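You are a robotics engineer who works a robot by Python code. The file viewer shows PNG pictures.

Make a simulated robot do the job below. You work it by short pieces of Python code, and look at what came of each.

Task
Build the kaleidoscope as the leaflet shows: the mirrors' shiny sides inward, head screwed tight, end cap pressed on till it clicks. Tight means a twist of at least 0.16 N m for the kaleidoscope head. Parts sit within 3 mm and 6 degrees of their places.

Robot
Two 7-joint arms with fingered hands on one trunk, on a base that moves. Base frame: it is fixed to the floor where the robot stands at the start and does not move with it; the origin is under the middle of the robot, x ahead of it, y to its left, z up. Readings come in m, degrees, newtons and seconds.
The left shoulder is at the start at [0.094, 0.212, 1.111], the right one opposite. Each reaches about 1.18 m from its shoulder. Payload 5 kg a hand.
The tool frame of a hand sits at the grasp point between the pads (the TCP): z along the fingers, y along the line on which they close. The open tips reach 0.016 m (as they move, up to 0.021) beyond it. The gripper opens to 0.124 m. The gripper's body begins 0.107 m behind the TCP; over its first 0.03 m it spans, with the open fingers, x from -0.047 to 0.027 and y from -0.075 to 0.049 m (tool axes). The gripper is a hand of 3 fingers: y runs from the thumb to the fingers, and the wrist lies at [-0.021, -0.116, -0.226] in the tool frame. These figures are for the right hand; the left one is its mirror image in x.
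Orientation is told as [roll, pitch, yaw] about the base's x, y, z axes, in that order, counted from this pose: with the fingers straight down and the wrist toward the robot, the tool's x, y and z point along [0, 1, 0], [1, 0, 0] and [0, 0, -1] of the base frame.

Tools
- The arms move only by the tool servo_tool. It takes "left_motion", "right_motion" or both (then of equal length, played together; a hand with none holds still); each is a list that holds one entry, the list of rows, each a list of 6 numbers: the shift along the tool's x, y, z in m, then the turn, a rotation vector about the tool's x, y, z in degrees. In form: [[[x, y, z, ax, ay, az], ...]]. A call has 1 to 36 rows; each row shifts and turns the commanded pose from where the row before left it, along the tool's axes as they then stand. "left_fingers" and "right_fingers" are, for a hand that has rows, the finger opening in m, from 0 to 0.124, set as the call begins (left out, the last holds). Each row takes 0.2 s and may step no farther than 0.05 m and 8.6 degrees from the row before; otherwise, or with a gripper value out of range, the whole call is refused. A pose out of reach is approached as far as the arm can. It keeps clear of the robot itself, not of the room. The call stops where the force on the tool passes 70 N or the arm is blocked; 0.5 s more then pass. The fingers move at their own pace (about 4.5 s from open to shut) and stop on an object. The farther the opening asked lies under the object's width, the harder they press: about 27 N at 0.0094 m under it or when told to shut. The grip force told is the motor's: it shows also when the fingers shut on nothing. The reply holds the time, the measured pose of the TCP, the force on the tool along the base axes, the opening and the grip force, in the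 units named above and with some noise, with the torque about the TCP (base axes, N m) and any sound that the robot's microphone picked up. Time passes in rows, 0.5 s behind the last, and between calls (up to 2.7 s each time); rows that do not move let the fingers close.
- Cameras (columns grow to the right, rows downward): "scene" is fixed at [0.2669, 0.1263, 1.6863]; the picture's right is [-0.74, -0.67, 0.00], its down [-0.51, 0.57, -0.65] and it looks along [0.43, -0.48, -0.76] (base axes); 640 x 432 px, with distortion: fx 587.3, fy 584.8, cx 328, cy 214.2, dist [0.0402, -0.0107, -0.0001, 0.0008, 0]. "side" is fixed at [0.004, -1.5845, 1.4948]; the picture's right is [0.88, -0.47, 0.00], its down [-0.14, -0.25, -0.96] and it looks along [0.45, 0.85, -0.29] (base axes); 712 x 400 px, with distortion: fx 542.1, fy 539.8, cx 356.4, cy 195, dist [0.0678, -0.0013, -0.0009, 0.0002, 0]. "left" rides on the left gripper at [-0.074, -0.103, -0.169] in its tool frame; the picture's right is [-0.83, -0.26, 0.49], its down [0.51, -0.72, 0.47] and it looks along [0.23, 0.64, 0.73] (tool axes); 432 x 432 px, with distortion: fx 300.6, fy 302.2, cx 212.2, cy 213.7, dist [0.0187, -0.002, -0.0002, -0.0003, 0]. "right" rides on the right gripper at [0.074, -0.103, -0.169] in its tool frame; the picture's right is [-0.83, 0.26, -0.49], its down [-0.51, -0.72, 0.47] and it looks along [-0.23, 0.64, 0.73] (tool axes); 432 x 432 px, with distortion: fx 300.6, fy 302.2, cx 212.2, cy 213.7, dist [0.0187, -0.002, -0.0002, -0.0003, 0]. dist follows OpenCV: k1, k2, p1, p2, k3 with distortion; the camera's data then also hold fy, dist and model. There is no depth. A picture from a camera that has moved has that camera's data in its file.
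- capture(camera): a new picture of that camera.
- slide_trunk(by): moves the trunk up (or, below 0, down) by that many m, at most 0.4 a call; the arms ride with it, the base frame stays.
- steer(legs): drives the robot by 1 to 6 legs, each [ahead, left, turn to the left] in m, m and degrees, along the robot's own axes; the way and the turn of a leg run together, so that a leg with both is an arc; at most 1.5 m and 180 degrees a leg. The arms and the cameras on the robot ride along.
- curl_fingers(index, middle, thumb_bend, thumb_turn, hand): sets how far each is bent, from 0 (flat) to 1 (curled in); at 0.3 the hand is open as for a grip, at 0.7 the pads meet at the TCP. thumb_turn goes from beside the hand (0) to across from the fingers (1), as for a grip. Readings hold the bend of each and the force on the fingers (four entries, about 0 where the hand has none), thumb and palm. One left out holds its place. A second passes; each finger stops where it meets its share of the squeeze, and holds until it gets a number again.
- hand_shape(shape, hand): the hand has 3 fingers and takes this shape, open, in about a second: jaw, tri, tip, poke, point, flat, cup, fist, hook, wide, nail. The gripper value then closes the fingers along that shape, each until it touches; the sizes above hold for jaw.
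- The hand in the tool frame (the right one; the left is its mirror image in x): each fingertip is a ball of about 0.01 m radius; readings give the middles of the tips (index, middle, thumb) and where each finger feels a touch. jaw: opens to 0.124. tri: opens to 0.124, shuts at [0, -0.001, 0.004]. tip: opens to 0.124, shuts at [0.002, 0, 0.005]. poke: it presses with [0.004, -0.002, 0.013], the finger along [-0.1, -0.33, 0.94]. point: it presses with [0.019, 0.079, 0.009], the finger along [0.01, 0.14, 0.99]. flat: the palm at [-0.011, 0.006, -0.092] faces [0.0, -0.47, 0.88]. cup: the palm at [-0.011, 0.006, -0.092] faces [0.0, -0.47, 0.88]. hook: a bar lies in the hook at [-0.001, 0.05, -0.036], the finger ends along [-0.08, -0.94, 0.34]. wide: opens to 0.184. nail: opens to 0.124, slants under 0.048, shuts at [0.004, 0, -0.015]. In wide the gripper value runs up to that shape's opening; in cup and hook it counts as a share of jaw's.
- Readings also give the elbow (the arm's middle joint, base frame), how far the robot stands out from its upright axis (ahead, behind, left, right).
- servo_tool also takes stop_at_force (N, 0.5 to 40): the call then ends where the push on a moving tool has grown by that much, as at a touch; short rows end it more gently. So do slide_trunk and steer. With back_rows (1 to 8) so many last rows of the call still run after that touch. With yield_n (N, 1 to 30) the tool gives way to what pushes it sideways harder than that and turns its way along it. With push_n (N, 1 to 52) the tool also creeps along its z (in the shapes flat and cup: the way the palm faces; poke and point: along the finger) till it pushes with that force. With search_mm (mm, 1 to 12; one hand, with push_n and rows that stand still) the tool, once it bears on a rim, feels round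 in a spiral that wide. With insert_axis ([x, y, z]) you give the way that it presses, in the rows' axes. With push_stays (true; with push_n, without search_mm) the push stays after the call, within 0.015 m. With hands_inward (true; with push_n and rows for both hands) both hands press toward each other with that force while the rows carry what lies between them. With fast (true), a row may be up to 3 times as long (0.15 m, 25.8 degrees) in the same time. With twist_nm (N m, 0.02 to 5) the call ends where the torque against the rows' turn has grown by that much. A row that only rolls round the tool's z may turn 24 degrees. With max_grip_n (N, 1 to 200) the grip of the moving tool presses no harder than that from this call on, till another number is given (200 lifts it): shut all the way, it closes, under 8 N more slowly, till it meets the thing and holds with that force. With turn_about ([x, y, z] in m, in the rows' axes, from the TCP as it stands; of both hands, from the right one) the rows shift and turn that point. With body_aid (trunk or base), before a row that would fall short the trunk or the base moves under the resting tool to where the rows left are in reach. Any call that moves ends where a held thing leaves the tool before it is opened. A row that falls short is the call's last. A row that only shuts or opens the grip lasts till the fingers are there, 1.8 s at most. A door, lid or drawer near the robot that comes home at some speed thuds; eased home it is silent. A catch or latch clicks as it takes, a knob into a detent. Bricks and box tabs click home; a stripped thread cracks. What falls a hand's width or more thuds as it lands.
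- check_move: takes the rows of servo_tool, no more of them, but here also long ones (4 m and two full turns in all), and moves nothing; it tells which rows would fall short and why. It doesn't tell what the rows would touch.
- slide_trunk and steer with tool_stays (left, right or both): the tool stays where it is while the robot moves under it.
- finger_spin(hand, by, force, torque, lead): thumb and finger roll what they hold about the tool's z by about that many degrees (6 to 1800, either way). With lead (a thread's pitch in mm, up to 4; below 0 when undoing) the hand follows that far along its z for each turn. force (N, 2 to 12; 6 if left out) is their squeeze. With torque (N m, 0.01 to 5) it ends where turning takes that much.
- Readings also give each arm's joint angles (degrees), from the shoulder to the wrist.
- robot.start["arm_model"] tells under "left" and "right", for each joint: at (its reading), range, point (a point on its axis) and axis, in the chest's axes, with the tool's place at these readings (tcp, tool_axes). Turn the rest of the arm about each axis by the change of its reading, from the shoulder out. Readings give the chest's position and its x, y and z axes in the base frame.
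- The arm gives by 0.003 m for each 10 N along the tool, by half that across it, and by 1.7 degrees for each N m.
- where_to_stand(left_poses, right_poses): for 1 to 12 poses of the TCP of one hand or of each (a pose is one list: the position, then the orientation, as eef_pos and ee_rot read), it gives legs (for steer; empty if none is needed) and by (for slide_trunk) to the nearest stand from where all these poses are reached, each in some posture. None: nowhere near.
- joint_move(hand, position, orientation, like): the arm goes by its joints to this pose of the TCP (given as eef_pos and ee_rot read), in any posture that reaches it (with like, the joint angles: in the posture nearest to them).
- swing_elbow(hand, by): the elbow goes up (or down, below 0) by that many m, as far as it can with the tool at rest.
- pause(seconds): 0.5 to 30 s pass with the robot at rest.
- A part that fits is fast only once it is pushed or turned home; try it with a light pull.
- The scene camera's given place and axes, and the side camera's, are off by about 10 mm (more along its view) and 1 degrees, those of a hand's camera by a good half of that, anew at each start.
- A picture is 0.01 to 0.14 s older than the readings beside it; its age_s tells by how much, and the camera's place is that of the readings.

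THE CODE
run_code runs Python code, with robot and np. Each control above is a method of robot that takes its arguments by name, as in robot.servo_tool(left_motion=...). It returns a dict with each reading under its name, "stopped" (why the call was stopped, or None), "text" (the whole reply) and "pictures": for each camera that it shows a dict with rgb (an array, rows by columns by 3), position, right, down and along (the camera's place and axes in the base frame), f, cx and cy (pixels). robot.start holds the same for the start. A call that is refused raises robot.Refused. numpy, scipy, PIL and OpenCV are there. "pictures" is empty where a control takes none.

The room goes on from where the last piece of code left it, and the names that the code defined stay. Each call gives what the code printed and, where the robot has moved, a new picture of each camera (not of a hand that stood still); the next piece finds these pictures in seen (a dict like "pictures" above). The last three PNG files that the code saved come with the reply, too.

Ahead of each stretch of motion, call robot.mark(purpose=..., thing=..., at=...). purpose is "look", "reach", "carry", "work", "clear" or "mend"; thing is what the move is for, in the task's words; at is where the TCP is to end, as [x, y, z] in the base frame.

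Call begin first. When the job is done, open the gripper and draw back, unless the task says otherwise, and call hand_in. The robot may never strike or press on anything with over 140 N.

Request:
begin()

```text
The code runs in /workdir/runs/start0.
t: 0.0
left_eef_pos: [0.8429, 0.0853, 1.1807]
left_ee_rot: [0.0, 0.0, 0.1]
left_contact_force: [0.2, 0.2, -0.1]
left_ft_torque: [-0.03, 0.01, 0.01]
left_finger_gap: 0.1234
left_grasp_force: 0.0
left_shape: jaw
left_bend: [0.3, 0.3, 0.3, 0.97]
left_finger forces: [0.0, 0.0, 0.1, 0.0, 0.1, 0.1]
left_fingertips: [[-0.009, 0.07, 0.0034], [0.0151, 0.0713, 0.0048], [-0.0005, -0.0717, 0.0026]]
left_joint angles: [116.5, 18.1, -36.2, 89.1, 41.0, -115.2, 37.9]
left_elbow: [0.551, 0.3419, 1.0726]
right_eef_pos: [0.4747, -0.5221, 1.1836]
right_ee_rot: [-0.1, 0.0, 0.0]
right_contact_force: [0.4, 0.7, 0.6]
right_ft_torque: [0.04, -0.01, -0.04]
right_finger_gap: 0.1236
right_grasp_force: 0.1
right_shape: jaw
right_bend: [0.3, 0.3, 0.3, 0.97]
right_finger forces: [0.0, 0.0, 0.0, 0.0, 0.0, 0.0]
right_fingertips: [[0.0092, 0.071, 0.003], [-0.0155, 0.0722, 0.0051], [-0.001, -0.0723, 0.0024]]
right_joint angles: [32.7, 81.6, 54.4, 120.8, 92.0, -106.1, 24.9]
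right_elbow: [0.1142, -0.6914, 1.0669]
trunk travel left (down, up): [-0.301, 0.263]
robot x, y, heading: [-0.0003, -0.0022, -0.0]
stands out: [0.938, 0.294, 0.432, 0.769]
chest position: [0.0779, 0.0002, 1.1231]
chest axes: [[0.8198, 0.0, -0.5727], [0.0, 1.0, 0.0], [0.5727, 0.0, 0.8198]]
at 0 s; pictures: scene, right, left, side
```

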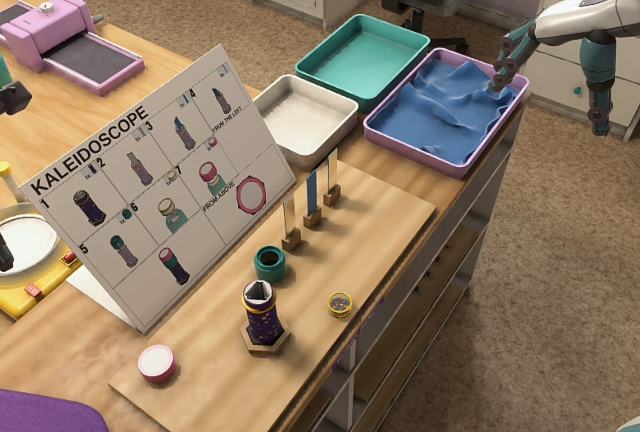

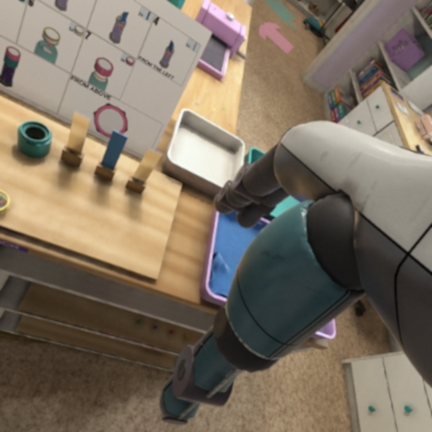

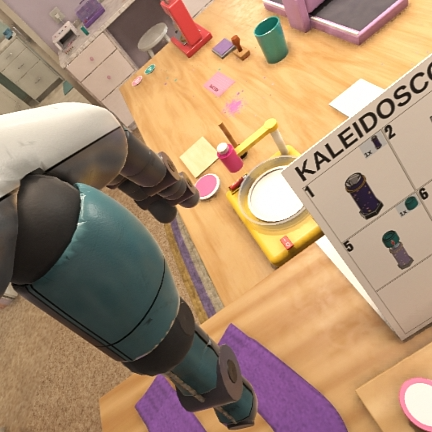

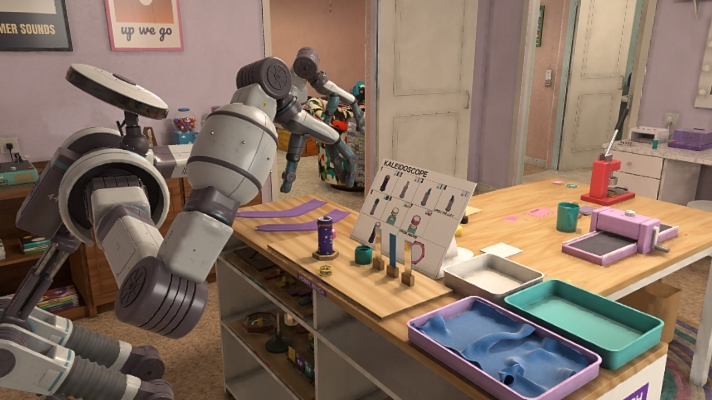

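```python
from PIL import Image
import cv2, os
print(robot.start.keys())
P=robot.start['pictures']
for k,v in P.items():
    print(k,{a:b for a,b in v.items() if a!='rgb'}, v['rgb'].shape)
def crop(p,box,s,name):
    rgb=p['rgb'] if isinstance(p,dict) else p
    im=Image.fromarray(np.uint8(rgb)).crop(box)
    im=im.resize((im.width*s,im.height*s),Image.LANCZOS); im.save(name)
crop(P['scene'],(10,35,310,335),4,'a.png')
crop(P['scene'],(120,130,380,400),4,'b.png')
crop(P['right'],(0,0,220,220),5,'c.png')
print(robot.start['arm_model'])
```

```text
dict_keys(['stopped', 'text', 't', 'left_eef_pos', 'left_ee_rot', 'left_contact_force', 'left_ft_torque', 'left_finger_gap', 'left_grasp_force', 'left_shape', 'left_bend', 'left_finger forces', 'left_fingertips', 'left_joint angles', 'left_elbow', 'right_eef_pos', 'right_ee_rot', 'right_contact_force', 'right_ft_torque', 'right_finger_gap', 'right_grasp_force', 'right_shape', 'right_bend', 'right_finger forces', 'right_fingertips', 'right_joint angles', 'right_elbow', 'trunk travel left (down, up)', 'robot x, y, heading', 'stands out', 'chest position', 'chest axes', 'pictures', 'arm_model'])
scene {'position': array([0.2669, 0.1263, 1.6863]), 'right': array([-0.7447, -0.6674,  0.    ]), 'down': array([-0.5069,  0.5657, -0.6504]), 'along': array([ 0.434 , -0.4843, -0.7596]), 'f': 587.3, 'cx': 328.0, 'cy': 214.2, 'fy': 584.8, 'dist': array([ 0.0402, -0.0107, -0.0001,  0.0008,  0.    ]), 'model': 'radial', 'age_s': 0.03} (432, 640, 3)
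right {'position': array([ 0.3705, -0.4497,  1.3515]), 'right': array([ 0.2619, -0.8297,  0.4929]), 'down': array([-0.7211, -0.5076, -0.4715]), 'along': array([ 0.6415, -0.232 , -0.7313]), 'f': 300.6, 'cx': 212.2, 'cy': 213.7, 'fy': 302.2, 'dist': array([ 0.0187, -0.002 , -0.0002, -0.0003,  0.    ]), 'model': 'radial', 'age_s': 0.025} (432, 432, 3)
left {'position': array([0.7414, 0.0122, 1.3495]), 'right': array([-0.2609, -0.8309, -0.4915]), 'down': array([-0.7217,  0.506 , -0.4723]), 'along': array([ 0.6412,  0.2315, -0.7316]), 'f': 300.6, 'cx': 212.2, 'cy': 213.7, 'fy': 302.2, 'dist': array([ 0.0187, -0.002 , -0.0002, -0.0003,  0.    ]), 'model': 'radial', 'age_s': 0.044} (432, 432, 3)
side {'position': array([ 0.004 , -1.5845,  1.4948]), 'right': array([ 0.8829, -0.4695,  0.    ]), 'down': array([-0.135 , -0.2538, -0.9578]), 'along': array([ 0.4497,  0.8457, -0.2875]), 'f': 542.1, 'cx': 356.4, 'cy': 195.0, 'fy': 539.8, 'dist': array([ 0.0678, -0.0013, -0.0009,  0.0002,  0.    ]), 'model': 'radial', 'age_s': 0.029} (400, 712, 3)
{'left': {'at': [116.5, 18.14, -36.18, 89.14, 40.96, -115.17, 37.92], 'range': [[-66.0, 170.0], [-23.0, 147.0], [-147.0, 147.0], [2.0, 144.0], [-164.0, 164.0], [-115.0, 115.0], [-172.0, 172.0]], 'point': [[0.02, 0.1279, 0.0], [0.02, 0.2117, 0.0], [0.142, 0.2564, 0.0609], [0.4198, 0.3405, 0.2317], [0.4246, 0.2734, 0.3611], [0.3697, 0.1064, 0.6045], [0.422, 0.1064, 0.5875]], 'axis': [[0.0, -1.0, 0.0], [-0.4462, 0.0, 0.8949], [-0.8504, -0.3114, -0.424], [0.4884, -0.767, -0.4161], [0.1829, 0.5562, -0.8106], [-0.1906, -0.7889, -0.5843], [-0.9507, 0.0, 0.3101]], 'slides': [False, False, False, False, False, False, False], 'tcp': [0.5937, 0.085, 0.4859], 'tool_axes': [[0.0, 1.0, 0.0], [0.8198, 0.0, 0.5726], [0.5726, 0.0, -0.8198]]}, 'right': {'at': [32.69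, 81.63, 54.44, 120.79, 92.02, -106.08, 24.92], 'range': [[-66.0, 170.0], [-23.0, 147.0], [-147.0, 147.0], [2.0, 144.0], [-164.0, 164.0], [-115.0, 115.0], [-172.0, 172.0]], 'point': [[0.02, -0.128, 0.0], [0.02, -0.2117, 0.0], [0.0313, -0.3537, -0.0176], [0.0596, -0.6893, -0.023], [0.0639, -0.6648, 0.1207], [0.066, -0.5432, 0.3953], [0.1183, -0.5432, 0.3782]], 'axis': [[0.0, -1.0, 0.0], [-0.8416, 0.0, -0.5402], [0.0786, -0.9894, -0.1224], [-0.9954, -0.0846, 0.0448], [0.0067, 0.4048, 0.9144], [0.1306, -0.9069, 0.4005], [0.9507, 0.0, -0.31]], 'slides': [False, False, False, False, False, False, False], 'tcp': [0.29, -0.5219, 0.2767], 'tool_axes': [[0.0, 1.0, 0.0], [0.8198, 0.0, 0.5727], [0.5727, 0.0, -0.8198]]}}
at 0 s; pictures: a.png, b.png, c.png
```

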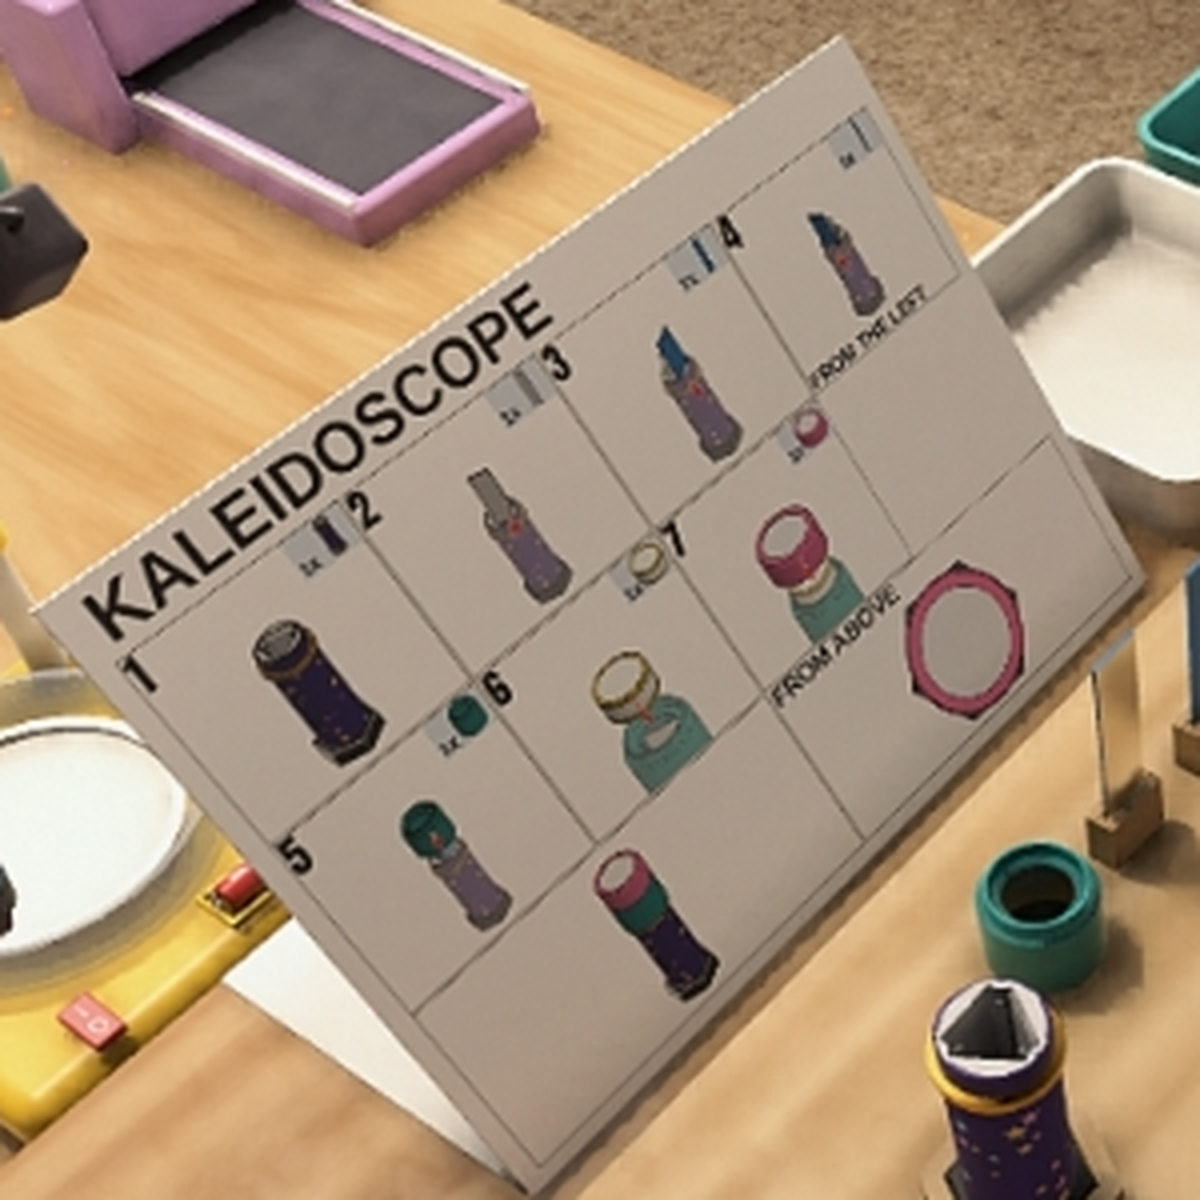

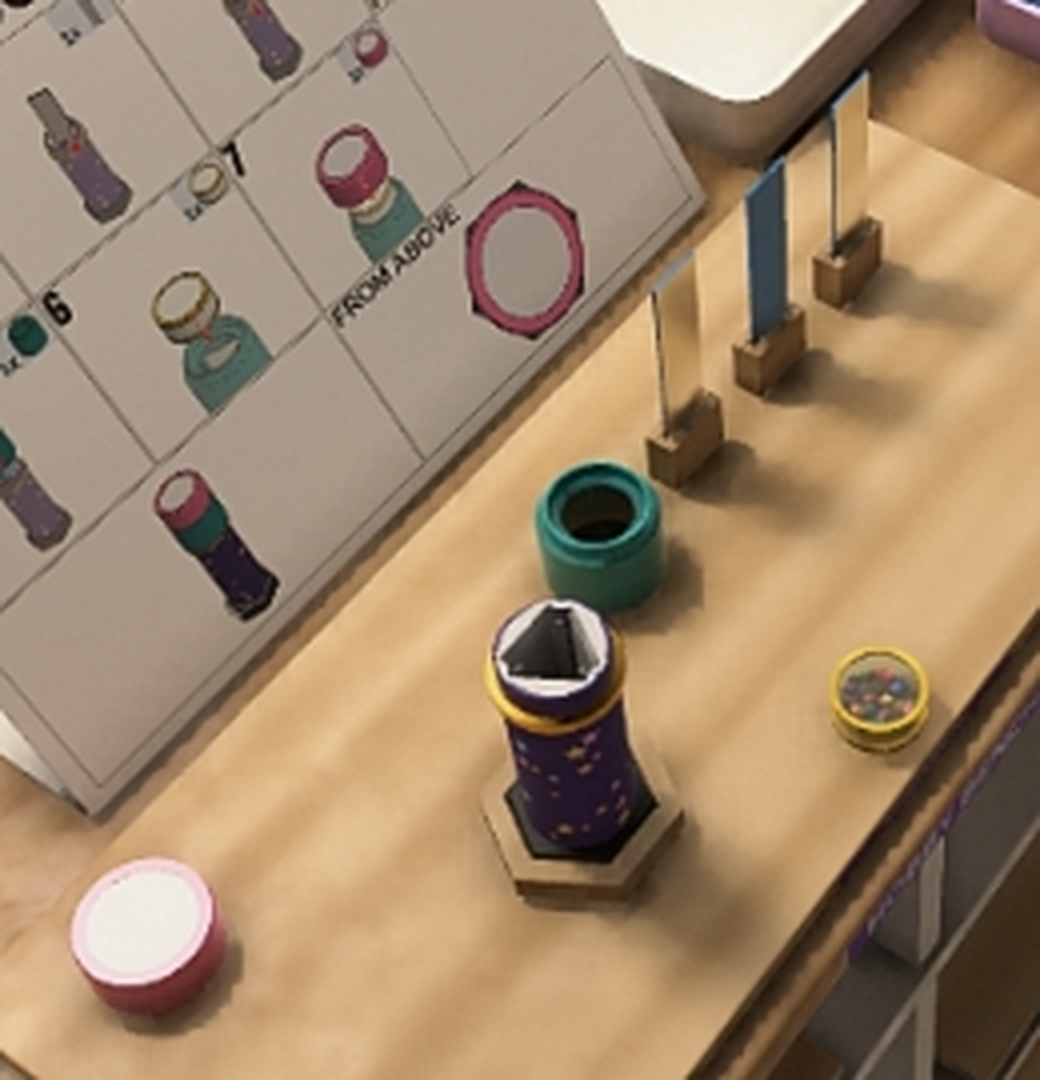

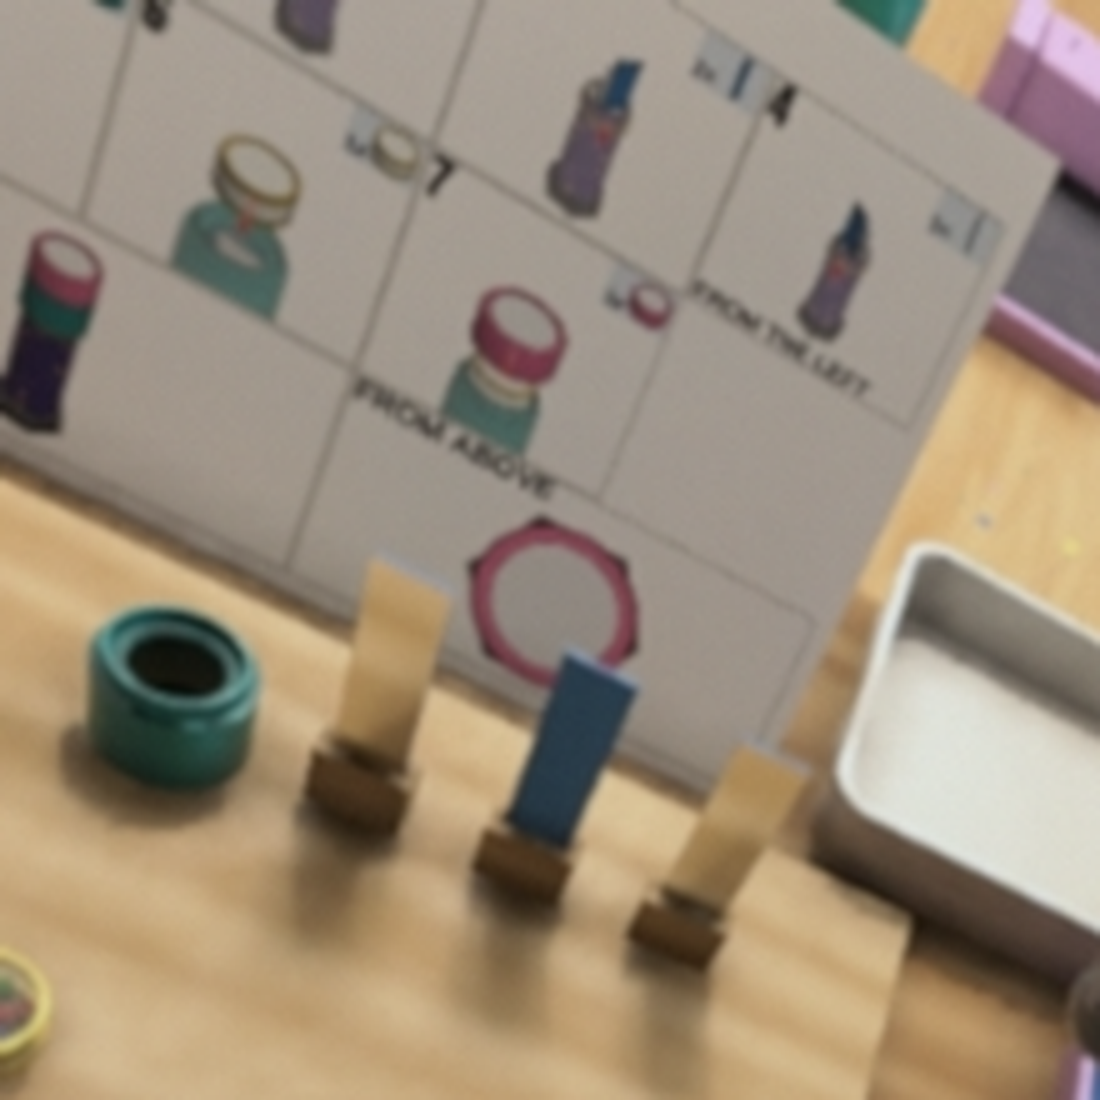

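```python
def avg(cam,n=8):
    acc=None
    for i in range(n):
        r=robot.capture(camera=cam); p=r['pictures'][cam]
        acc=p['rgb'].astype(float) if acc is None else acc+p['rgb']
    q=dict(p); q['rgb']=acc/n; return q
def ray(p,uv):
    K=np.array([[p['f'],0,p['cx']],[0,p['fy'],p['cy']],[0,0,1]])
    n=cv2.undistortPoints(np.array([[uv]],float),K,np.array(p['dist']))[0,0]
    d=n[0]*p['right']+n[1]*p['down']+p['along']
    return np.array(p['position']),d/np.linalg.norm(d)
def proj(p,X):
    X=np.atleast_2d(np.array(X,float))-p['position']
    c=np.stack([X@p['right'],X@p['down'],X@p['along']],1)
    K=np.array([[p['f'],0,p['cx']],[0,p['fy'],p['cy']],[0,0,1]])
    return cv2.projectPoints(c,np.zeros(3),np.zeros(3),K,np.array(p['dist']))[0][:,0]
def tri(obs):
    A=np.zeros((3,3));b=np.zeros(3)
    for p,uv in obs:
        o,d=ray(p,uv); M=np.eye(3)-np.outer(d,d);A+=M;b+=M@o
    X=np.linalg.solve(A,b)
    return X,[np.round(proj(p,X)[0]-uv,1) for p,uv in obs]
def onz(p,uv,z):
    o,d=ray(p,uv); return o+d*(z-o[2])/d[2]
from PIL import ImageDraw
def zoom(p,box,s,name,pts=None,step=10,gamma=1.0,lines=None):
    rgb=np.clip(p['rgb'],0,255)
    rgb=255*(rgb/255)**gamma
    im=Image.fromarray(np.uint8(rgb)).crop(box)
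    im=im.resize((im.width*s,im.height*s),Image.BICUBIC)
    d=ImageDraw.Draw(im)
    f=lambda u,v:((u-box[0]+.5)*s,(v-box[1]+.5)*s)
    for u in range((box[0]//step+1)*step,box[2],step):
        x=f(u,0)[0]; d.line([(x,0),(x,8)],fill=(255,0,0)); d.text((x-8,10),str(u),fill=(255,0,0))
    for v in range((box[1]//step+1)*step,box[3],step):
        y=f(0,v)[1]; d.line([(0,y),(8,y)],fill=(255,0,0)); d.text((10,y-5),str(v),fill=(255,0,0))
    if pts is not None:
        for u,v in pts:
            x,y=f(u,v); d.ellipse([x-2,y-2,x+2,y+2],fill=(0,255,0))
    if lines is not None:
        for L in lines:
            d.line([f(*q) for q in L],fill=(255,0,0),width=1)
    im.save(name)
S0=avg('scene');D0=avg('side');R0=avg('right');L0=avg('left')
print(robot.capture(camera='scene')['t'])
zoom(S0,(230,240,300,360),10,'a.png')
zoom(D0,(305,205,425,295),10,'b.png')
zoom(S0,(270,140,360,260),10,'c.png')
```

```text
Traceback (most recent call last):
  File "code2", line 46, in <module>
    print(robot.capture(camera='scene')['t'])
          ~~~~~~~~~~~~~~~~~~~~~~~~~~~~~^^^^^
KeyError: 't'
at 0 s; pictures: none, as the robot has not moved
```

```python
zoom(S0,(230,240,300,360),10,'a.png')
zoom(D0,(305,205,425,295),10,'b.png')
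zoom(S0,(270,140,360,260),10,'c.png')
```

```text
at 0 s; pictures: a.png, b.png, c.png
```

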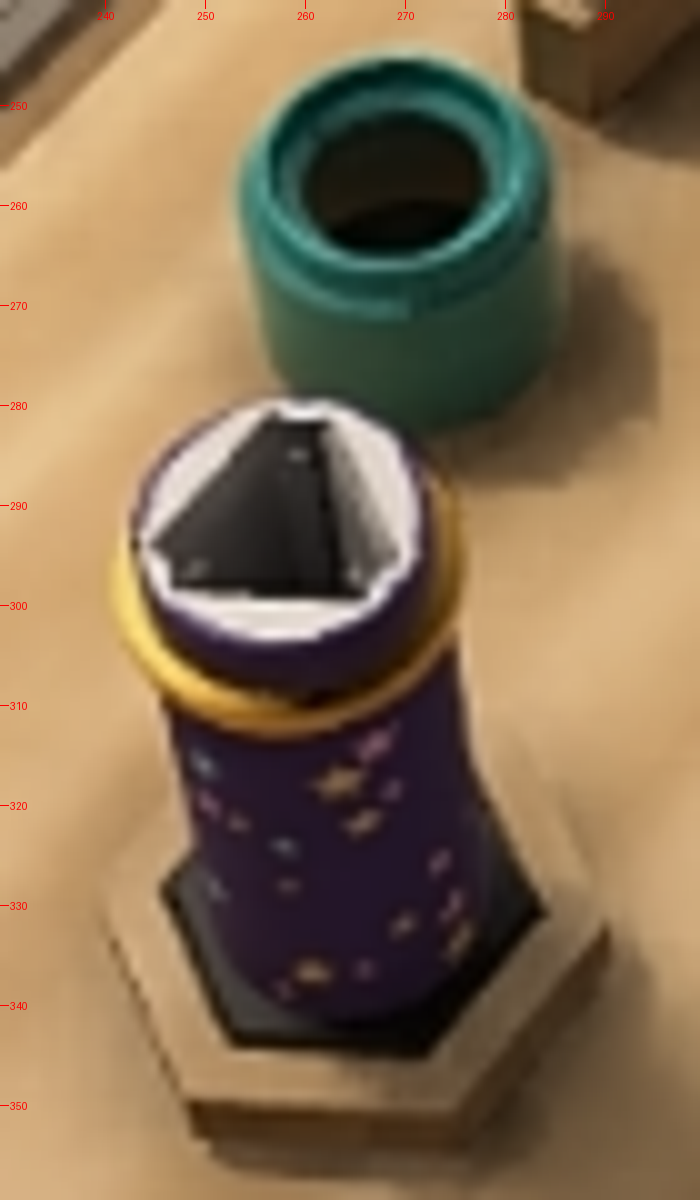

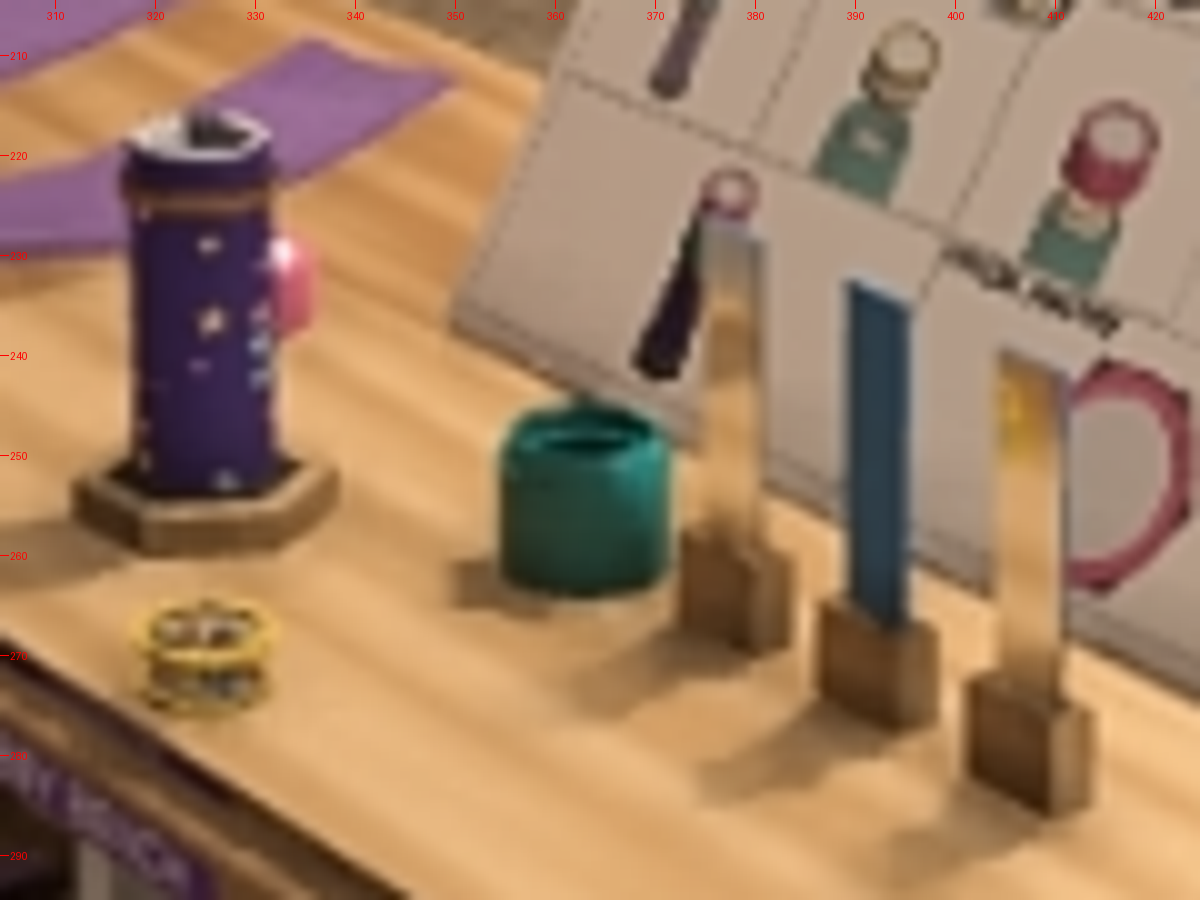

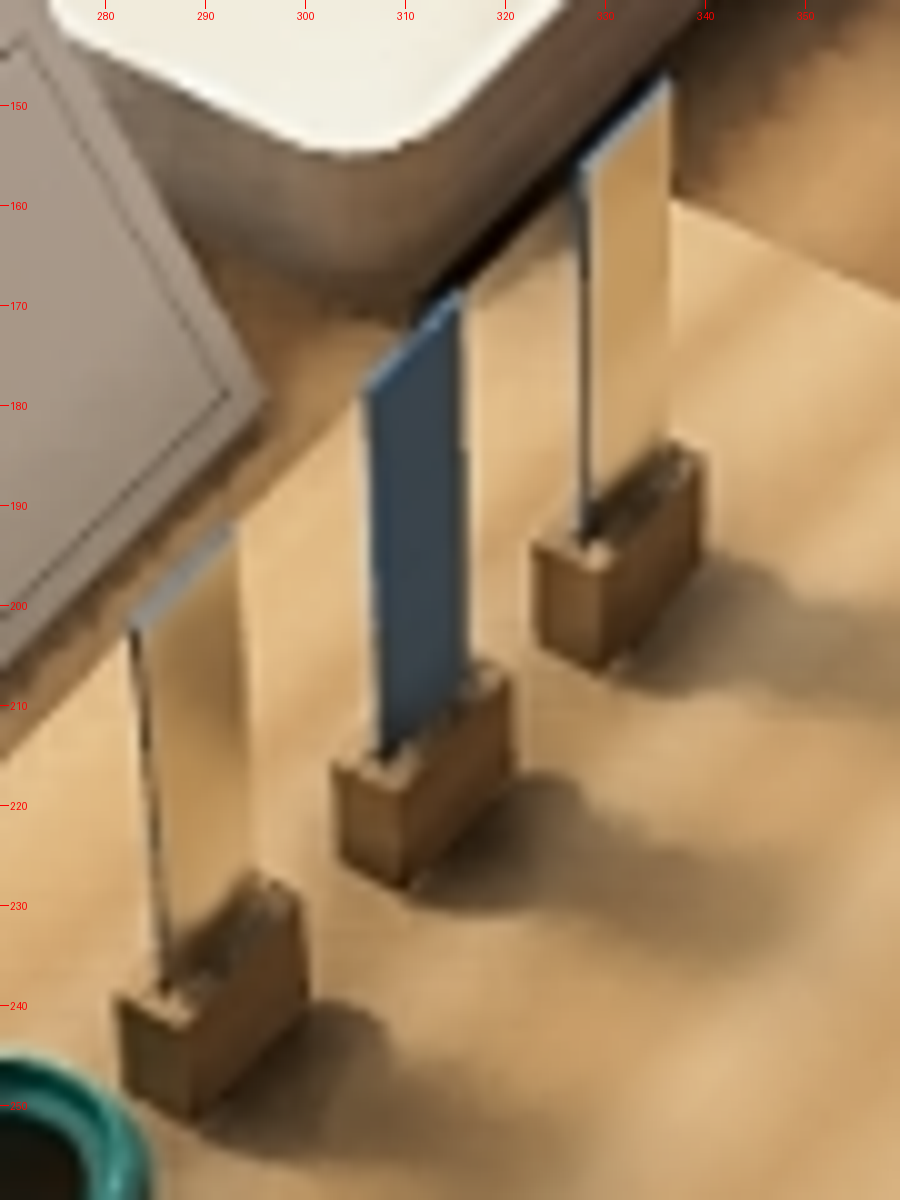

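```python
zoom(R0,(10,100,170,200),8,'a.png')
# rectify leaflet
src=np.float32([[17.5,186.5],[220,43.5],[296,179.5],[141.5,334]])
dst=np.float32([[0,0],[1400,0],[1400,1000],[0,1000]])
H=cv2.getPerspectiveTransform(src,dst)
Image.fromarray(cv2.warpPerspective(np.uint8(np.clip(S0['rgb']*1.3,0,255)),H,(1400,1000),flags=cv2.INTER_CUBIC)).save('b.png')
print('tube top',tri([(S0,(257.5,291.5)),(D0,(324.2,218))]))
print('head top',tri([(S0,(269,255.5)),(D0,(363,247.3)),(R0,(34.5,131.5))]))
print('m2 TL',tri([(S0,(306.5,178.5)),(D0,(389.3,232.7)),(R0,(113,129.8))]))
print('m2 TR',tri([(S0,(315.5,169)),(D0,(395,235.3)),(R0,(126.7,136.3))]))
print('m2 TL',tri([(S0,(306.5,178.5)),(D0,(389.3,232.7))]))
print('cell',tri([(S0,(339.5,301.5)),(D0,(325,267.7))]))
zoom(S0,(120,280,360,400),5,'c.png')
```

```text
tube top (array([ 0.65644119, -0.15716151,  0.95399427]), [array([1.7, 3.1]), array([ 1.4, -0.9])])
head top (array([ 0.73690452, -0.2472707 ,  0.87608915]), [array([-0.1,  4. ]), array([-0.2, -1.5]), array([4.5, 1. ])])
m2 TL (array([ 0.75792989, -0.3638756 ,  0.96018756]), [array([-1.1,  4.2]), array([ 0. , -2.1]), array([3.9, 2.3])])
m2 TR (array([ 0.76106637, -0.38887676,  0.96117589]), [array([-1.5,  4.7]), array([-0. , -2.5]), array([4.3, 2.8])])
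m2 TL (array([ 0.7582944 , -0.37005266,  0.95920135]), [array([1.3, 2.6]), array([ 1.3, -1.1])])
cell (array([ 0.6002924 , -0.27705172,  0.84692153]), [array([1.1, 1.8]), array([ 1. , -0.6])])
at 0 s; pictures: a.png, b.png, c.png
```

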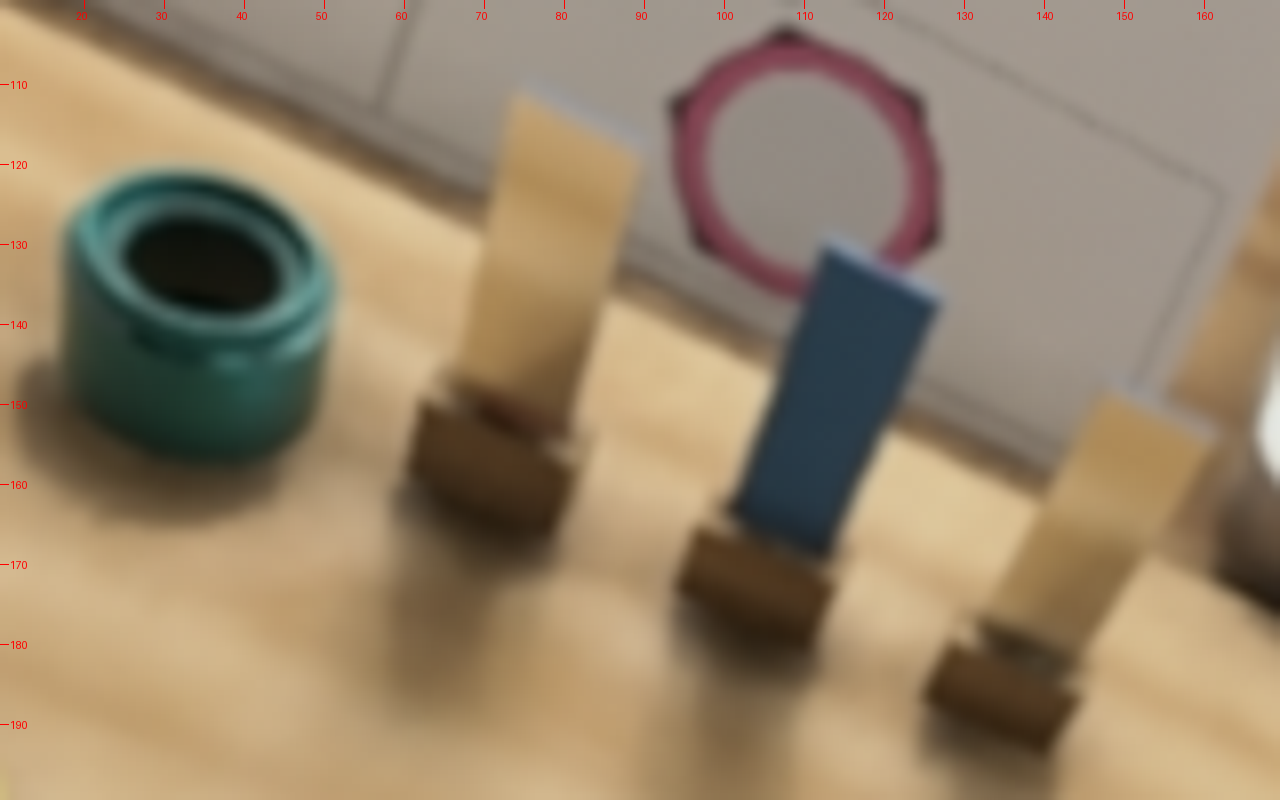

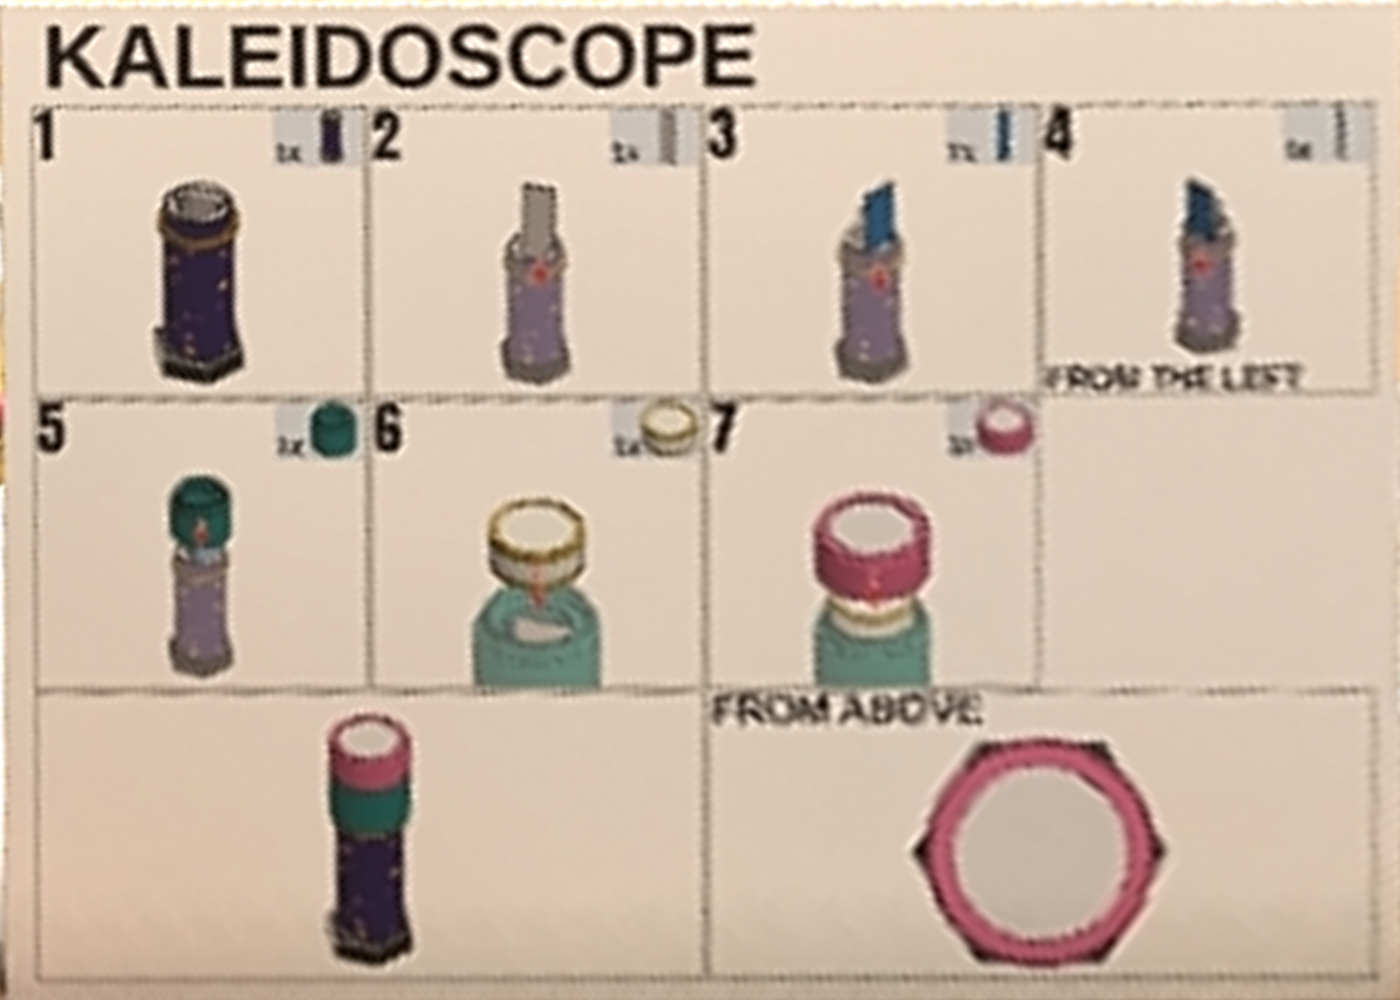

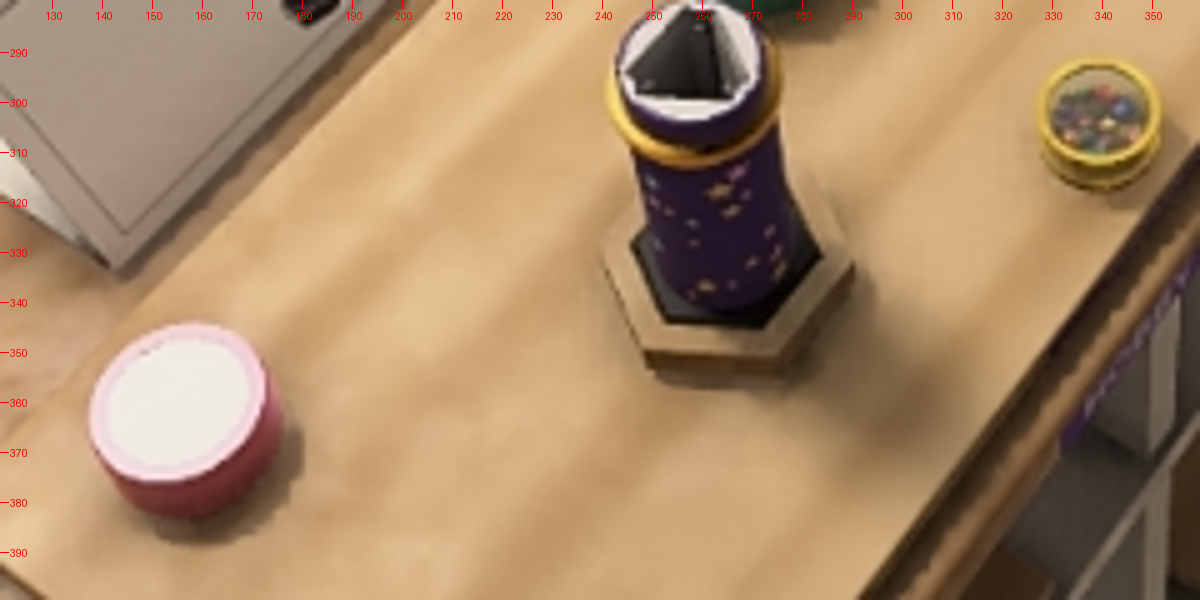

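```python
from scipy.spatial.transform import Rotation as Rot, Slerp
from scipy.optimize import least_squares
np.set_printoptions(precision=4,suppress=True,linewidth=150)
hexpx=[(256.5,280.7),(262,281.7),(269.5,294.5),(266.5,299.2),(247,298.3),(244.3,293.8)]
Hx=np.array([onz(S0,q,0.954) for q in hexpx]); c=Hx.mean(0); print(c)
for i in range(6):
    a,b=Hx[i],Hx[(i+1)%6]; m=(a+b)/2-c; d=b-a
    print(i,'len',np.linalg.norm(d).round(4),'r',np.linalg.norm(m).round(4),'ang',np.degrees(np.arctan2(m[1],m[0])).round(1),'n',np.degrees(np.arctan2(d[0],-d[1])).round(1))
for n,a,b in [('m1',(282.7,201.8),(292.7,191.8)),('m2',(306.3,178.5),(315.5,168.8)),('m3',(327.8,156.3),(336.3,147.3))]:
    A,B=onz(S0,a,0.96),onz(S0,b,0.96); d=B-A; print(n,(A+B)/2,np.linalg.norm(d),np.degrees(np.arctan2(d[0],-d[1])))
print('cap',onz(S0,(155.5,360),0.855))
for q,w in [((17.5,186.5),(384,160)),((220,43.5),(477,183)),((296,179.5),(436,279)),((141.5,334),(349.5,236.5))]:
    print(tri([(S0,q),(D0,w)]))
R00=np.array([[0,1,0],[1,0,0],[0,0,-1.]]).T
def Rof(rpy): return Rot.from_euler('xyz',rpy,degrees=True).as_matrix()@R00
def rpyof(R): return Rot.from_matrix(R@R00.T).as_euler('xyz',degrees=True)
print(robot.where_to_stand(right_poses=[[0.755,-0.31,0.95,0,0,0],[0.755,-0.42,0.95,0,0,0],[0.755,-0.42,1.09,0,0,0],[0.665,-0.155,1.09,0,0,10],[0.655,-0.165,1.09,0,0,70],[0.65,-0.15,1.09,0,0,130],[0.65,-0.15,0.96,0,0,130],[0.6,-0.277,0.84,0,0,0]])['text'])
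```

```text
[ 0.6623 -0.1595  0.954 ]
0 len 0.0085 r 0.0179 ang -51.3 n -60.3
1 len 0.0259 r 0.0128 ang -111.8 n -108.9
2 len 0.009 r 0.0186 ang -169.4 n -163.5
3 len 0.0286 r 0.0129 ang 130.6 n 128.7
4 len 0.0091 r 0.0188 ang 67.8 n 72.8
5 len 0.0282 r 0.0133 ang 9.1 n 7.1
m1 [ 0.7577 -0.3206  0.96  ] 0.027566651836098355 7.163305511105068
m2 [ 0.7658 -0.3862  0.96  ] 0.02820909057616438 8.591452024951929
m3 [ 0.7751 -0.4517  0.96  ] 0.02799021727489853 8.671056880761766
cap [ 0.7417 -0.0081  0.855 ]
(array([ 0.9599, -0.0049,  1.0773]), [array([3.5, 6.7]), array([ 1.8, -2.2])])
(array([ 1.015 , -0.4236,  1.085 ]), [array([1., 3.]), array([ 1. , -1.5])])
(array([ 0.8668, -0.4476,  0.8241]), [array([0.7, 1.4]), array([ 0.8, -0.7])])
(array([ 0.8104, -0.0256,  0.8206]), [array([1.4, 2.7]), array([ 1.1, -0.8])])
legs: []
by: 0.0
at 0 s; pictures: scene, side
```

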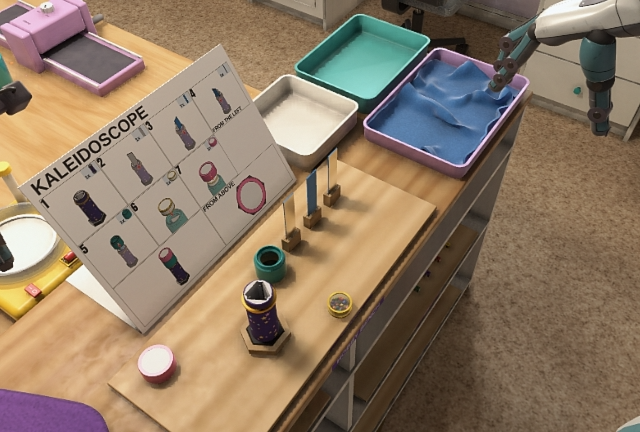

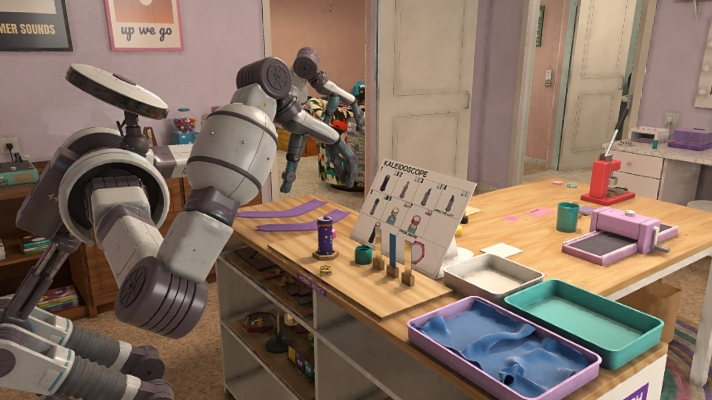

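```python
last=dict(robot.start)
def pose(h='right',r=None):
    r=r or last
    return np.array(r[h+'_eef_pos'],float),Rof(r[h+'_ee_rot'])
def rows_from(p0,R0,poses):
    rows=[]
    for p,R in poses:
        rows.append(list(R0.T@(np.array(p)-p0))+list(Rot.from_matrix(R0.T@R).as_rotvec(degrees=True)))
        p0,R0=np.array(p),R
    return [[float(x) for x in r] for r in rows]
def chk(h,wps):
    p0,Rr=pose(h)
    rows=rows_from(p0,Rr,[(w[:3],Rof(w[3:])) for w in wps])
    r=robot.check_move(**{h+'_motion':[rows]}); print(r['text'])
chk('right',[[0.755,-0.31,1.0,0,0,8],[0.755,-0.31,0.95,0,0,8],[0.755,-0.31,1.09,0,0,8],[0.665,-0.155,1.09,0,0,9],[0.665,-0.155,0.97,0,0,9]])
chk('right',[[0.76,-0.38,0.95,0,0,8],[0.76,-0.38,1.09,0,0,8],[0.655,-0.165,1.10,0,0,69],[0.655,-0.165,0.97,0,0,69]])
chk('right',[[0.77,-0.44,0.95,0,0,8],[0.77,-0.44,1.05,0,0,8],[0.65,-0.15,1.10,0,0,129],[0.65,-0.15,0.97,0,0,129]])
chk('right',[[0.77,-0.44,0.95,0,0,8],[0.77,-0.44,1.05,0,0,8],[0.65,-0.15,1.10,0,0,-51],[0.65,-0.15,0.97,0,0,-51]])
chk('right',[[0.77,-0.44,0.95,0,0,8],[0.77,-0.44,1.05,0,0,8],[0.65,-0.15,1.10,0,0,-111],[0.65,-0.15,0.97,0,0,-111]])
```

```text
every row is in reach
right fingertips at the last pose, as now bent (base frame): [[0.733, -0.134, 0.966], [0.738, -0.159, 0.965], [0.593, -0.166, 0.968]]
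every row is in reach
right fingertips at the last pose, as now bent (base frame): [[0.671, -0.095, 0.966], [0.695, -0.103, 0.965], [0.628, -0.232, 0.968]]
every row is in reach
right fingertips at the last pose, as now bent (base frame): [[0.598, -0.1, 0.966], [0.616, -0.083, 0.965], [0.695, -0.205, 0.968]]
every row is in reach
right fingertips at the last pose, as now bent (base frame): [[0.701, -0.199, 0.966], [0.682, -0.215, 0.965], [0.604, -0.093, 0.968]]
right hand would fall short: row 3, 4 (row 3: joint 2, 6 at its end (1 is at the shoulder); short by 0.042 m and 15.0 degrees; another posture of the arm reaches the last pose; with body_aid the robot looks for a place from which the rows are in reach)
right fingertips at the last pose, as now bent (base frame): [[0.632, -0.219, 0.966], [0.608, -0.211, 0.965], [0.675, -0.082, 0.968]]
at 0 s; pictures: scene, side
```

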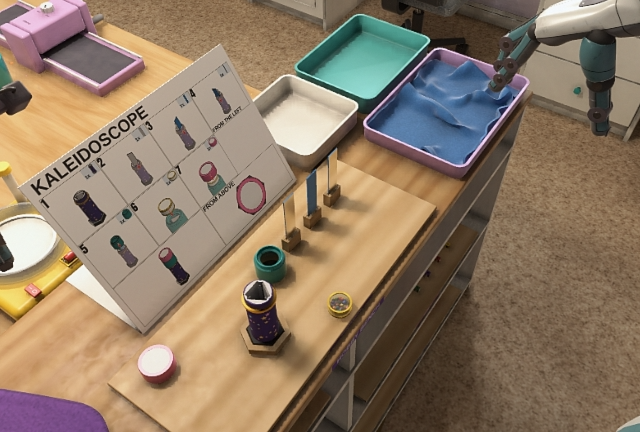

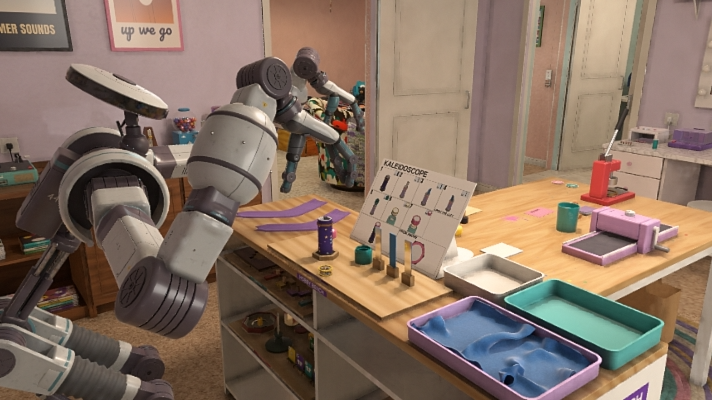

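```python
from scipy.interpolate import CubicSpline, PchipInterpolator
CMD={h:pose(h) for h in('left','right')}
def brief(r,h='right'):
    print('t',r['t'],'stopped',r['stopped'],'| pos',r[h+'_eef_pos'],'rot',r[h+'_ee_rot'],'F',r[h+'_contact_force'],'T',r[h+'_ft_torque'],'gap',r[h+'_finger_gap'],'grip',r[h+'_grasp_force'])
    for k in r:
        if k not in robot.start: print('  ',k,':',r[k])
def plan(p0,R0,wps,v=0.035,w=7.0,ease=True,nmin=1):
    ps=[np.array(p0)]+[np.array(a[0],float) for a in wps]
    Rs=[R0]+[(a[1] if np.shape(a[1])==(3,3) else Rof(a[1])) for a in wps]
    cost=[max(np.linalg.norm(ps[i+1]-ps[i])/v,np.degrees(Rot.from_matrix(Rs[i].T@Rs[i+1]).magnitude())/w,1e-3) for i in range(len(wps))]
    s=np.r_[0,np.cumsum(cost)]
    f=PchipInterpolator(s,np.array(ps)); g=Slerp(s,Rot.from_matrix(np.array(Rs)))
    n=max(nmin,int(np.ceil(s[-1])))
    while True:
        if ease and n>=2:
            wt=np.r_[0.35,0.75,np.ones(max(n-2,0)),0.7,0.3]
        else: wt=np.ones(n)
        u=np.clip(np.cumsum(wt)/wt.sum()*s[-1],0,s[-1])
        poses=list(zip(f(u),g(u).as_matrix()))
        rows=np.array(rows_from(p0,R0,poses))
        if np.linalg.norm(rows[:,:3],axis=1).max()<0.049 and np.linalg.norm(rows[:,3:],axis=1).max()<8.5: break
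        n+=1
    return rows.tolist(),poses
def go(wps,h='right',v=0.035,w=7.0,fingers=None,ease=True,hold=0,meas=False,nmin=1,quiet=False,**kw):
    global last
    p0,R0=pose(h) if meas else CMD[h]
    rows,poses=plan(p0,R0,wps,v,w,ease,nmin)
    rows+= [[0.]*6]*hold
    a={h+'_motion':[rows]}
    if fingers is not None: a[h+'_fingers']=fingers
    r=robot.servo_tool(**a,**kw); last=r
    CMD[h]=poses[-1] if r['stopped'] is None and 'push_n' not in kw and 'yield_n' not in kw else pose(h)
    if not quiet: brief(r,h)
    return r
VIEWS={}
def snap(name,cams=('scene','side','right'),n=6):
    VIEWS[name]={c:avg(c,n) for c in cams}; VIEWS[name]['r']={k:v for k,v in last.items() if k!='pictures'}
    return VIEWS[name]
VIEWS['v0']={'scene':S0,'side':D0,'right':R0,'left':L0,'r':{k:v for k,v in robot.start.items() if k!='pictures'}}
robot.mark(purpose='reach',thing='first mirror',at=[0.755,-0.315,0.95])
r=go([([0.635,-0.32,1.06],[0,0,8])],fingers=0.05)
print(r['text'])
V=snap('v1')
zoom(V['right'],(0,60,240,300),5,'a.png')
```

```text
t 2.7 stopped None | pos [0.6343, -0.3205, 1.0595] rot [-0.1, 0.3, 8.0] F [0.1, -1.1, -0.3] T [0.0, -0.01, -0.01] gap 0.0506 grip 0.0
   right joints allow a turn about the tool's z of : [140.0, -200.0]
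t: 2.7
left_eef_pos: [0.8429, 0.0852, 1.1807]
left_ee_rot: [0.0, 0.0, 0.1]
left_contact_force: [0.5, -0.5, 0.1]
left_ft_torque: [0.02, -0.03, 0.0]
left_finger_gap: 0.1234
left_grasp_force: 0.0
left_shape: jaw
left_bend: [0.3, 0.3, 0.3, 0.97]
left_finger forces: [0.0, 0.0, 0.0, 0.0, 0.0, 0.1]
left_fingertips: [[-0.009, 0.07, 0.0034], [0.0151, 0.0713, 0.0048], [-0.0005, -0.0717, 0.0026]]
left_joint angles: [116.5, 18.1, -36.2, 89.1, 41.0, -115.2, 37.9]
left_elbow: [0.551, 0.3419, 1.0726]
right_eef_pos: [0.6343, -0.3205, 1.0595]
right_ee_rot: [-0.1, 0.3, 8.0]
right_contact_force: [0.1, -1.1, -0.3]
right_ft_torque: [0.0, -0.01, -0.01]
right_finger_gap: 0.0506
right_grasp_force: 0.0
right_shape: jaw
right_bend: [0.54, 0.54, 0.53, 1.0]
right_finger forces: [0.0, 0.0, 0.1, 0.0, 0.0, 0.0]
right_fingertips: [[0.0081, 0.0354, 0.0054], [-0.0151, 0.0352, 0.0051], [-0.0003, -0.0356, 0.0035]]
right_joint angles: [11.2, 110.2, 39.3, 125.5, 88.2, -62.3, 44.4]
right_elbow: [0.1933, -0.6552, 1.2714]
right joints allow a turn about the tool's z of: [140.0, -200.0]
trunk travel left (down, up): [-0.301, 0.263]
robot x, y, heading: [-0.0003, -0.0022, -0.0]
stands out: [0.938, 0.294, 0.432, 0.746]
chest position: [0.078, 0.0001, 1.1229]
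chest axes: [[0.8197, 0.0, -0.5728], [0.0001, 1.0, 0.0001], [0.5728, -0.0001, 0.8197]]
at 3 s; pictures: scene, right, side, a.png
```

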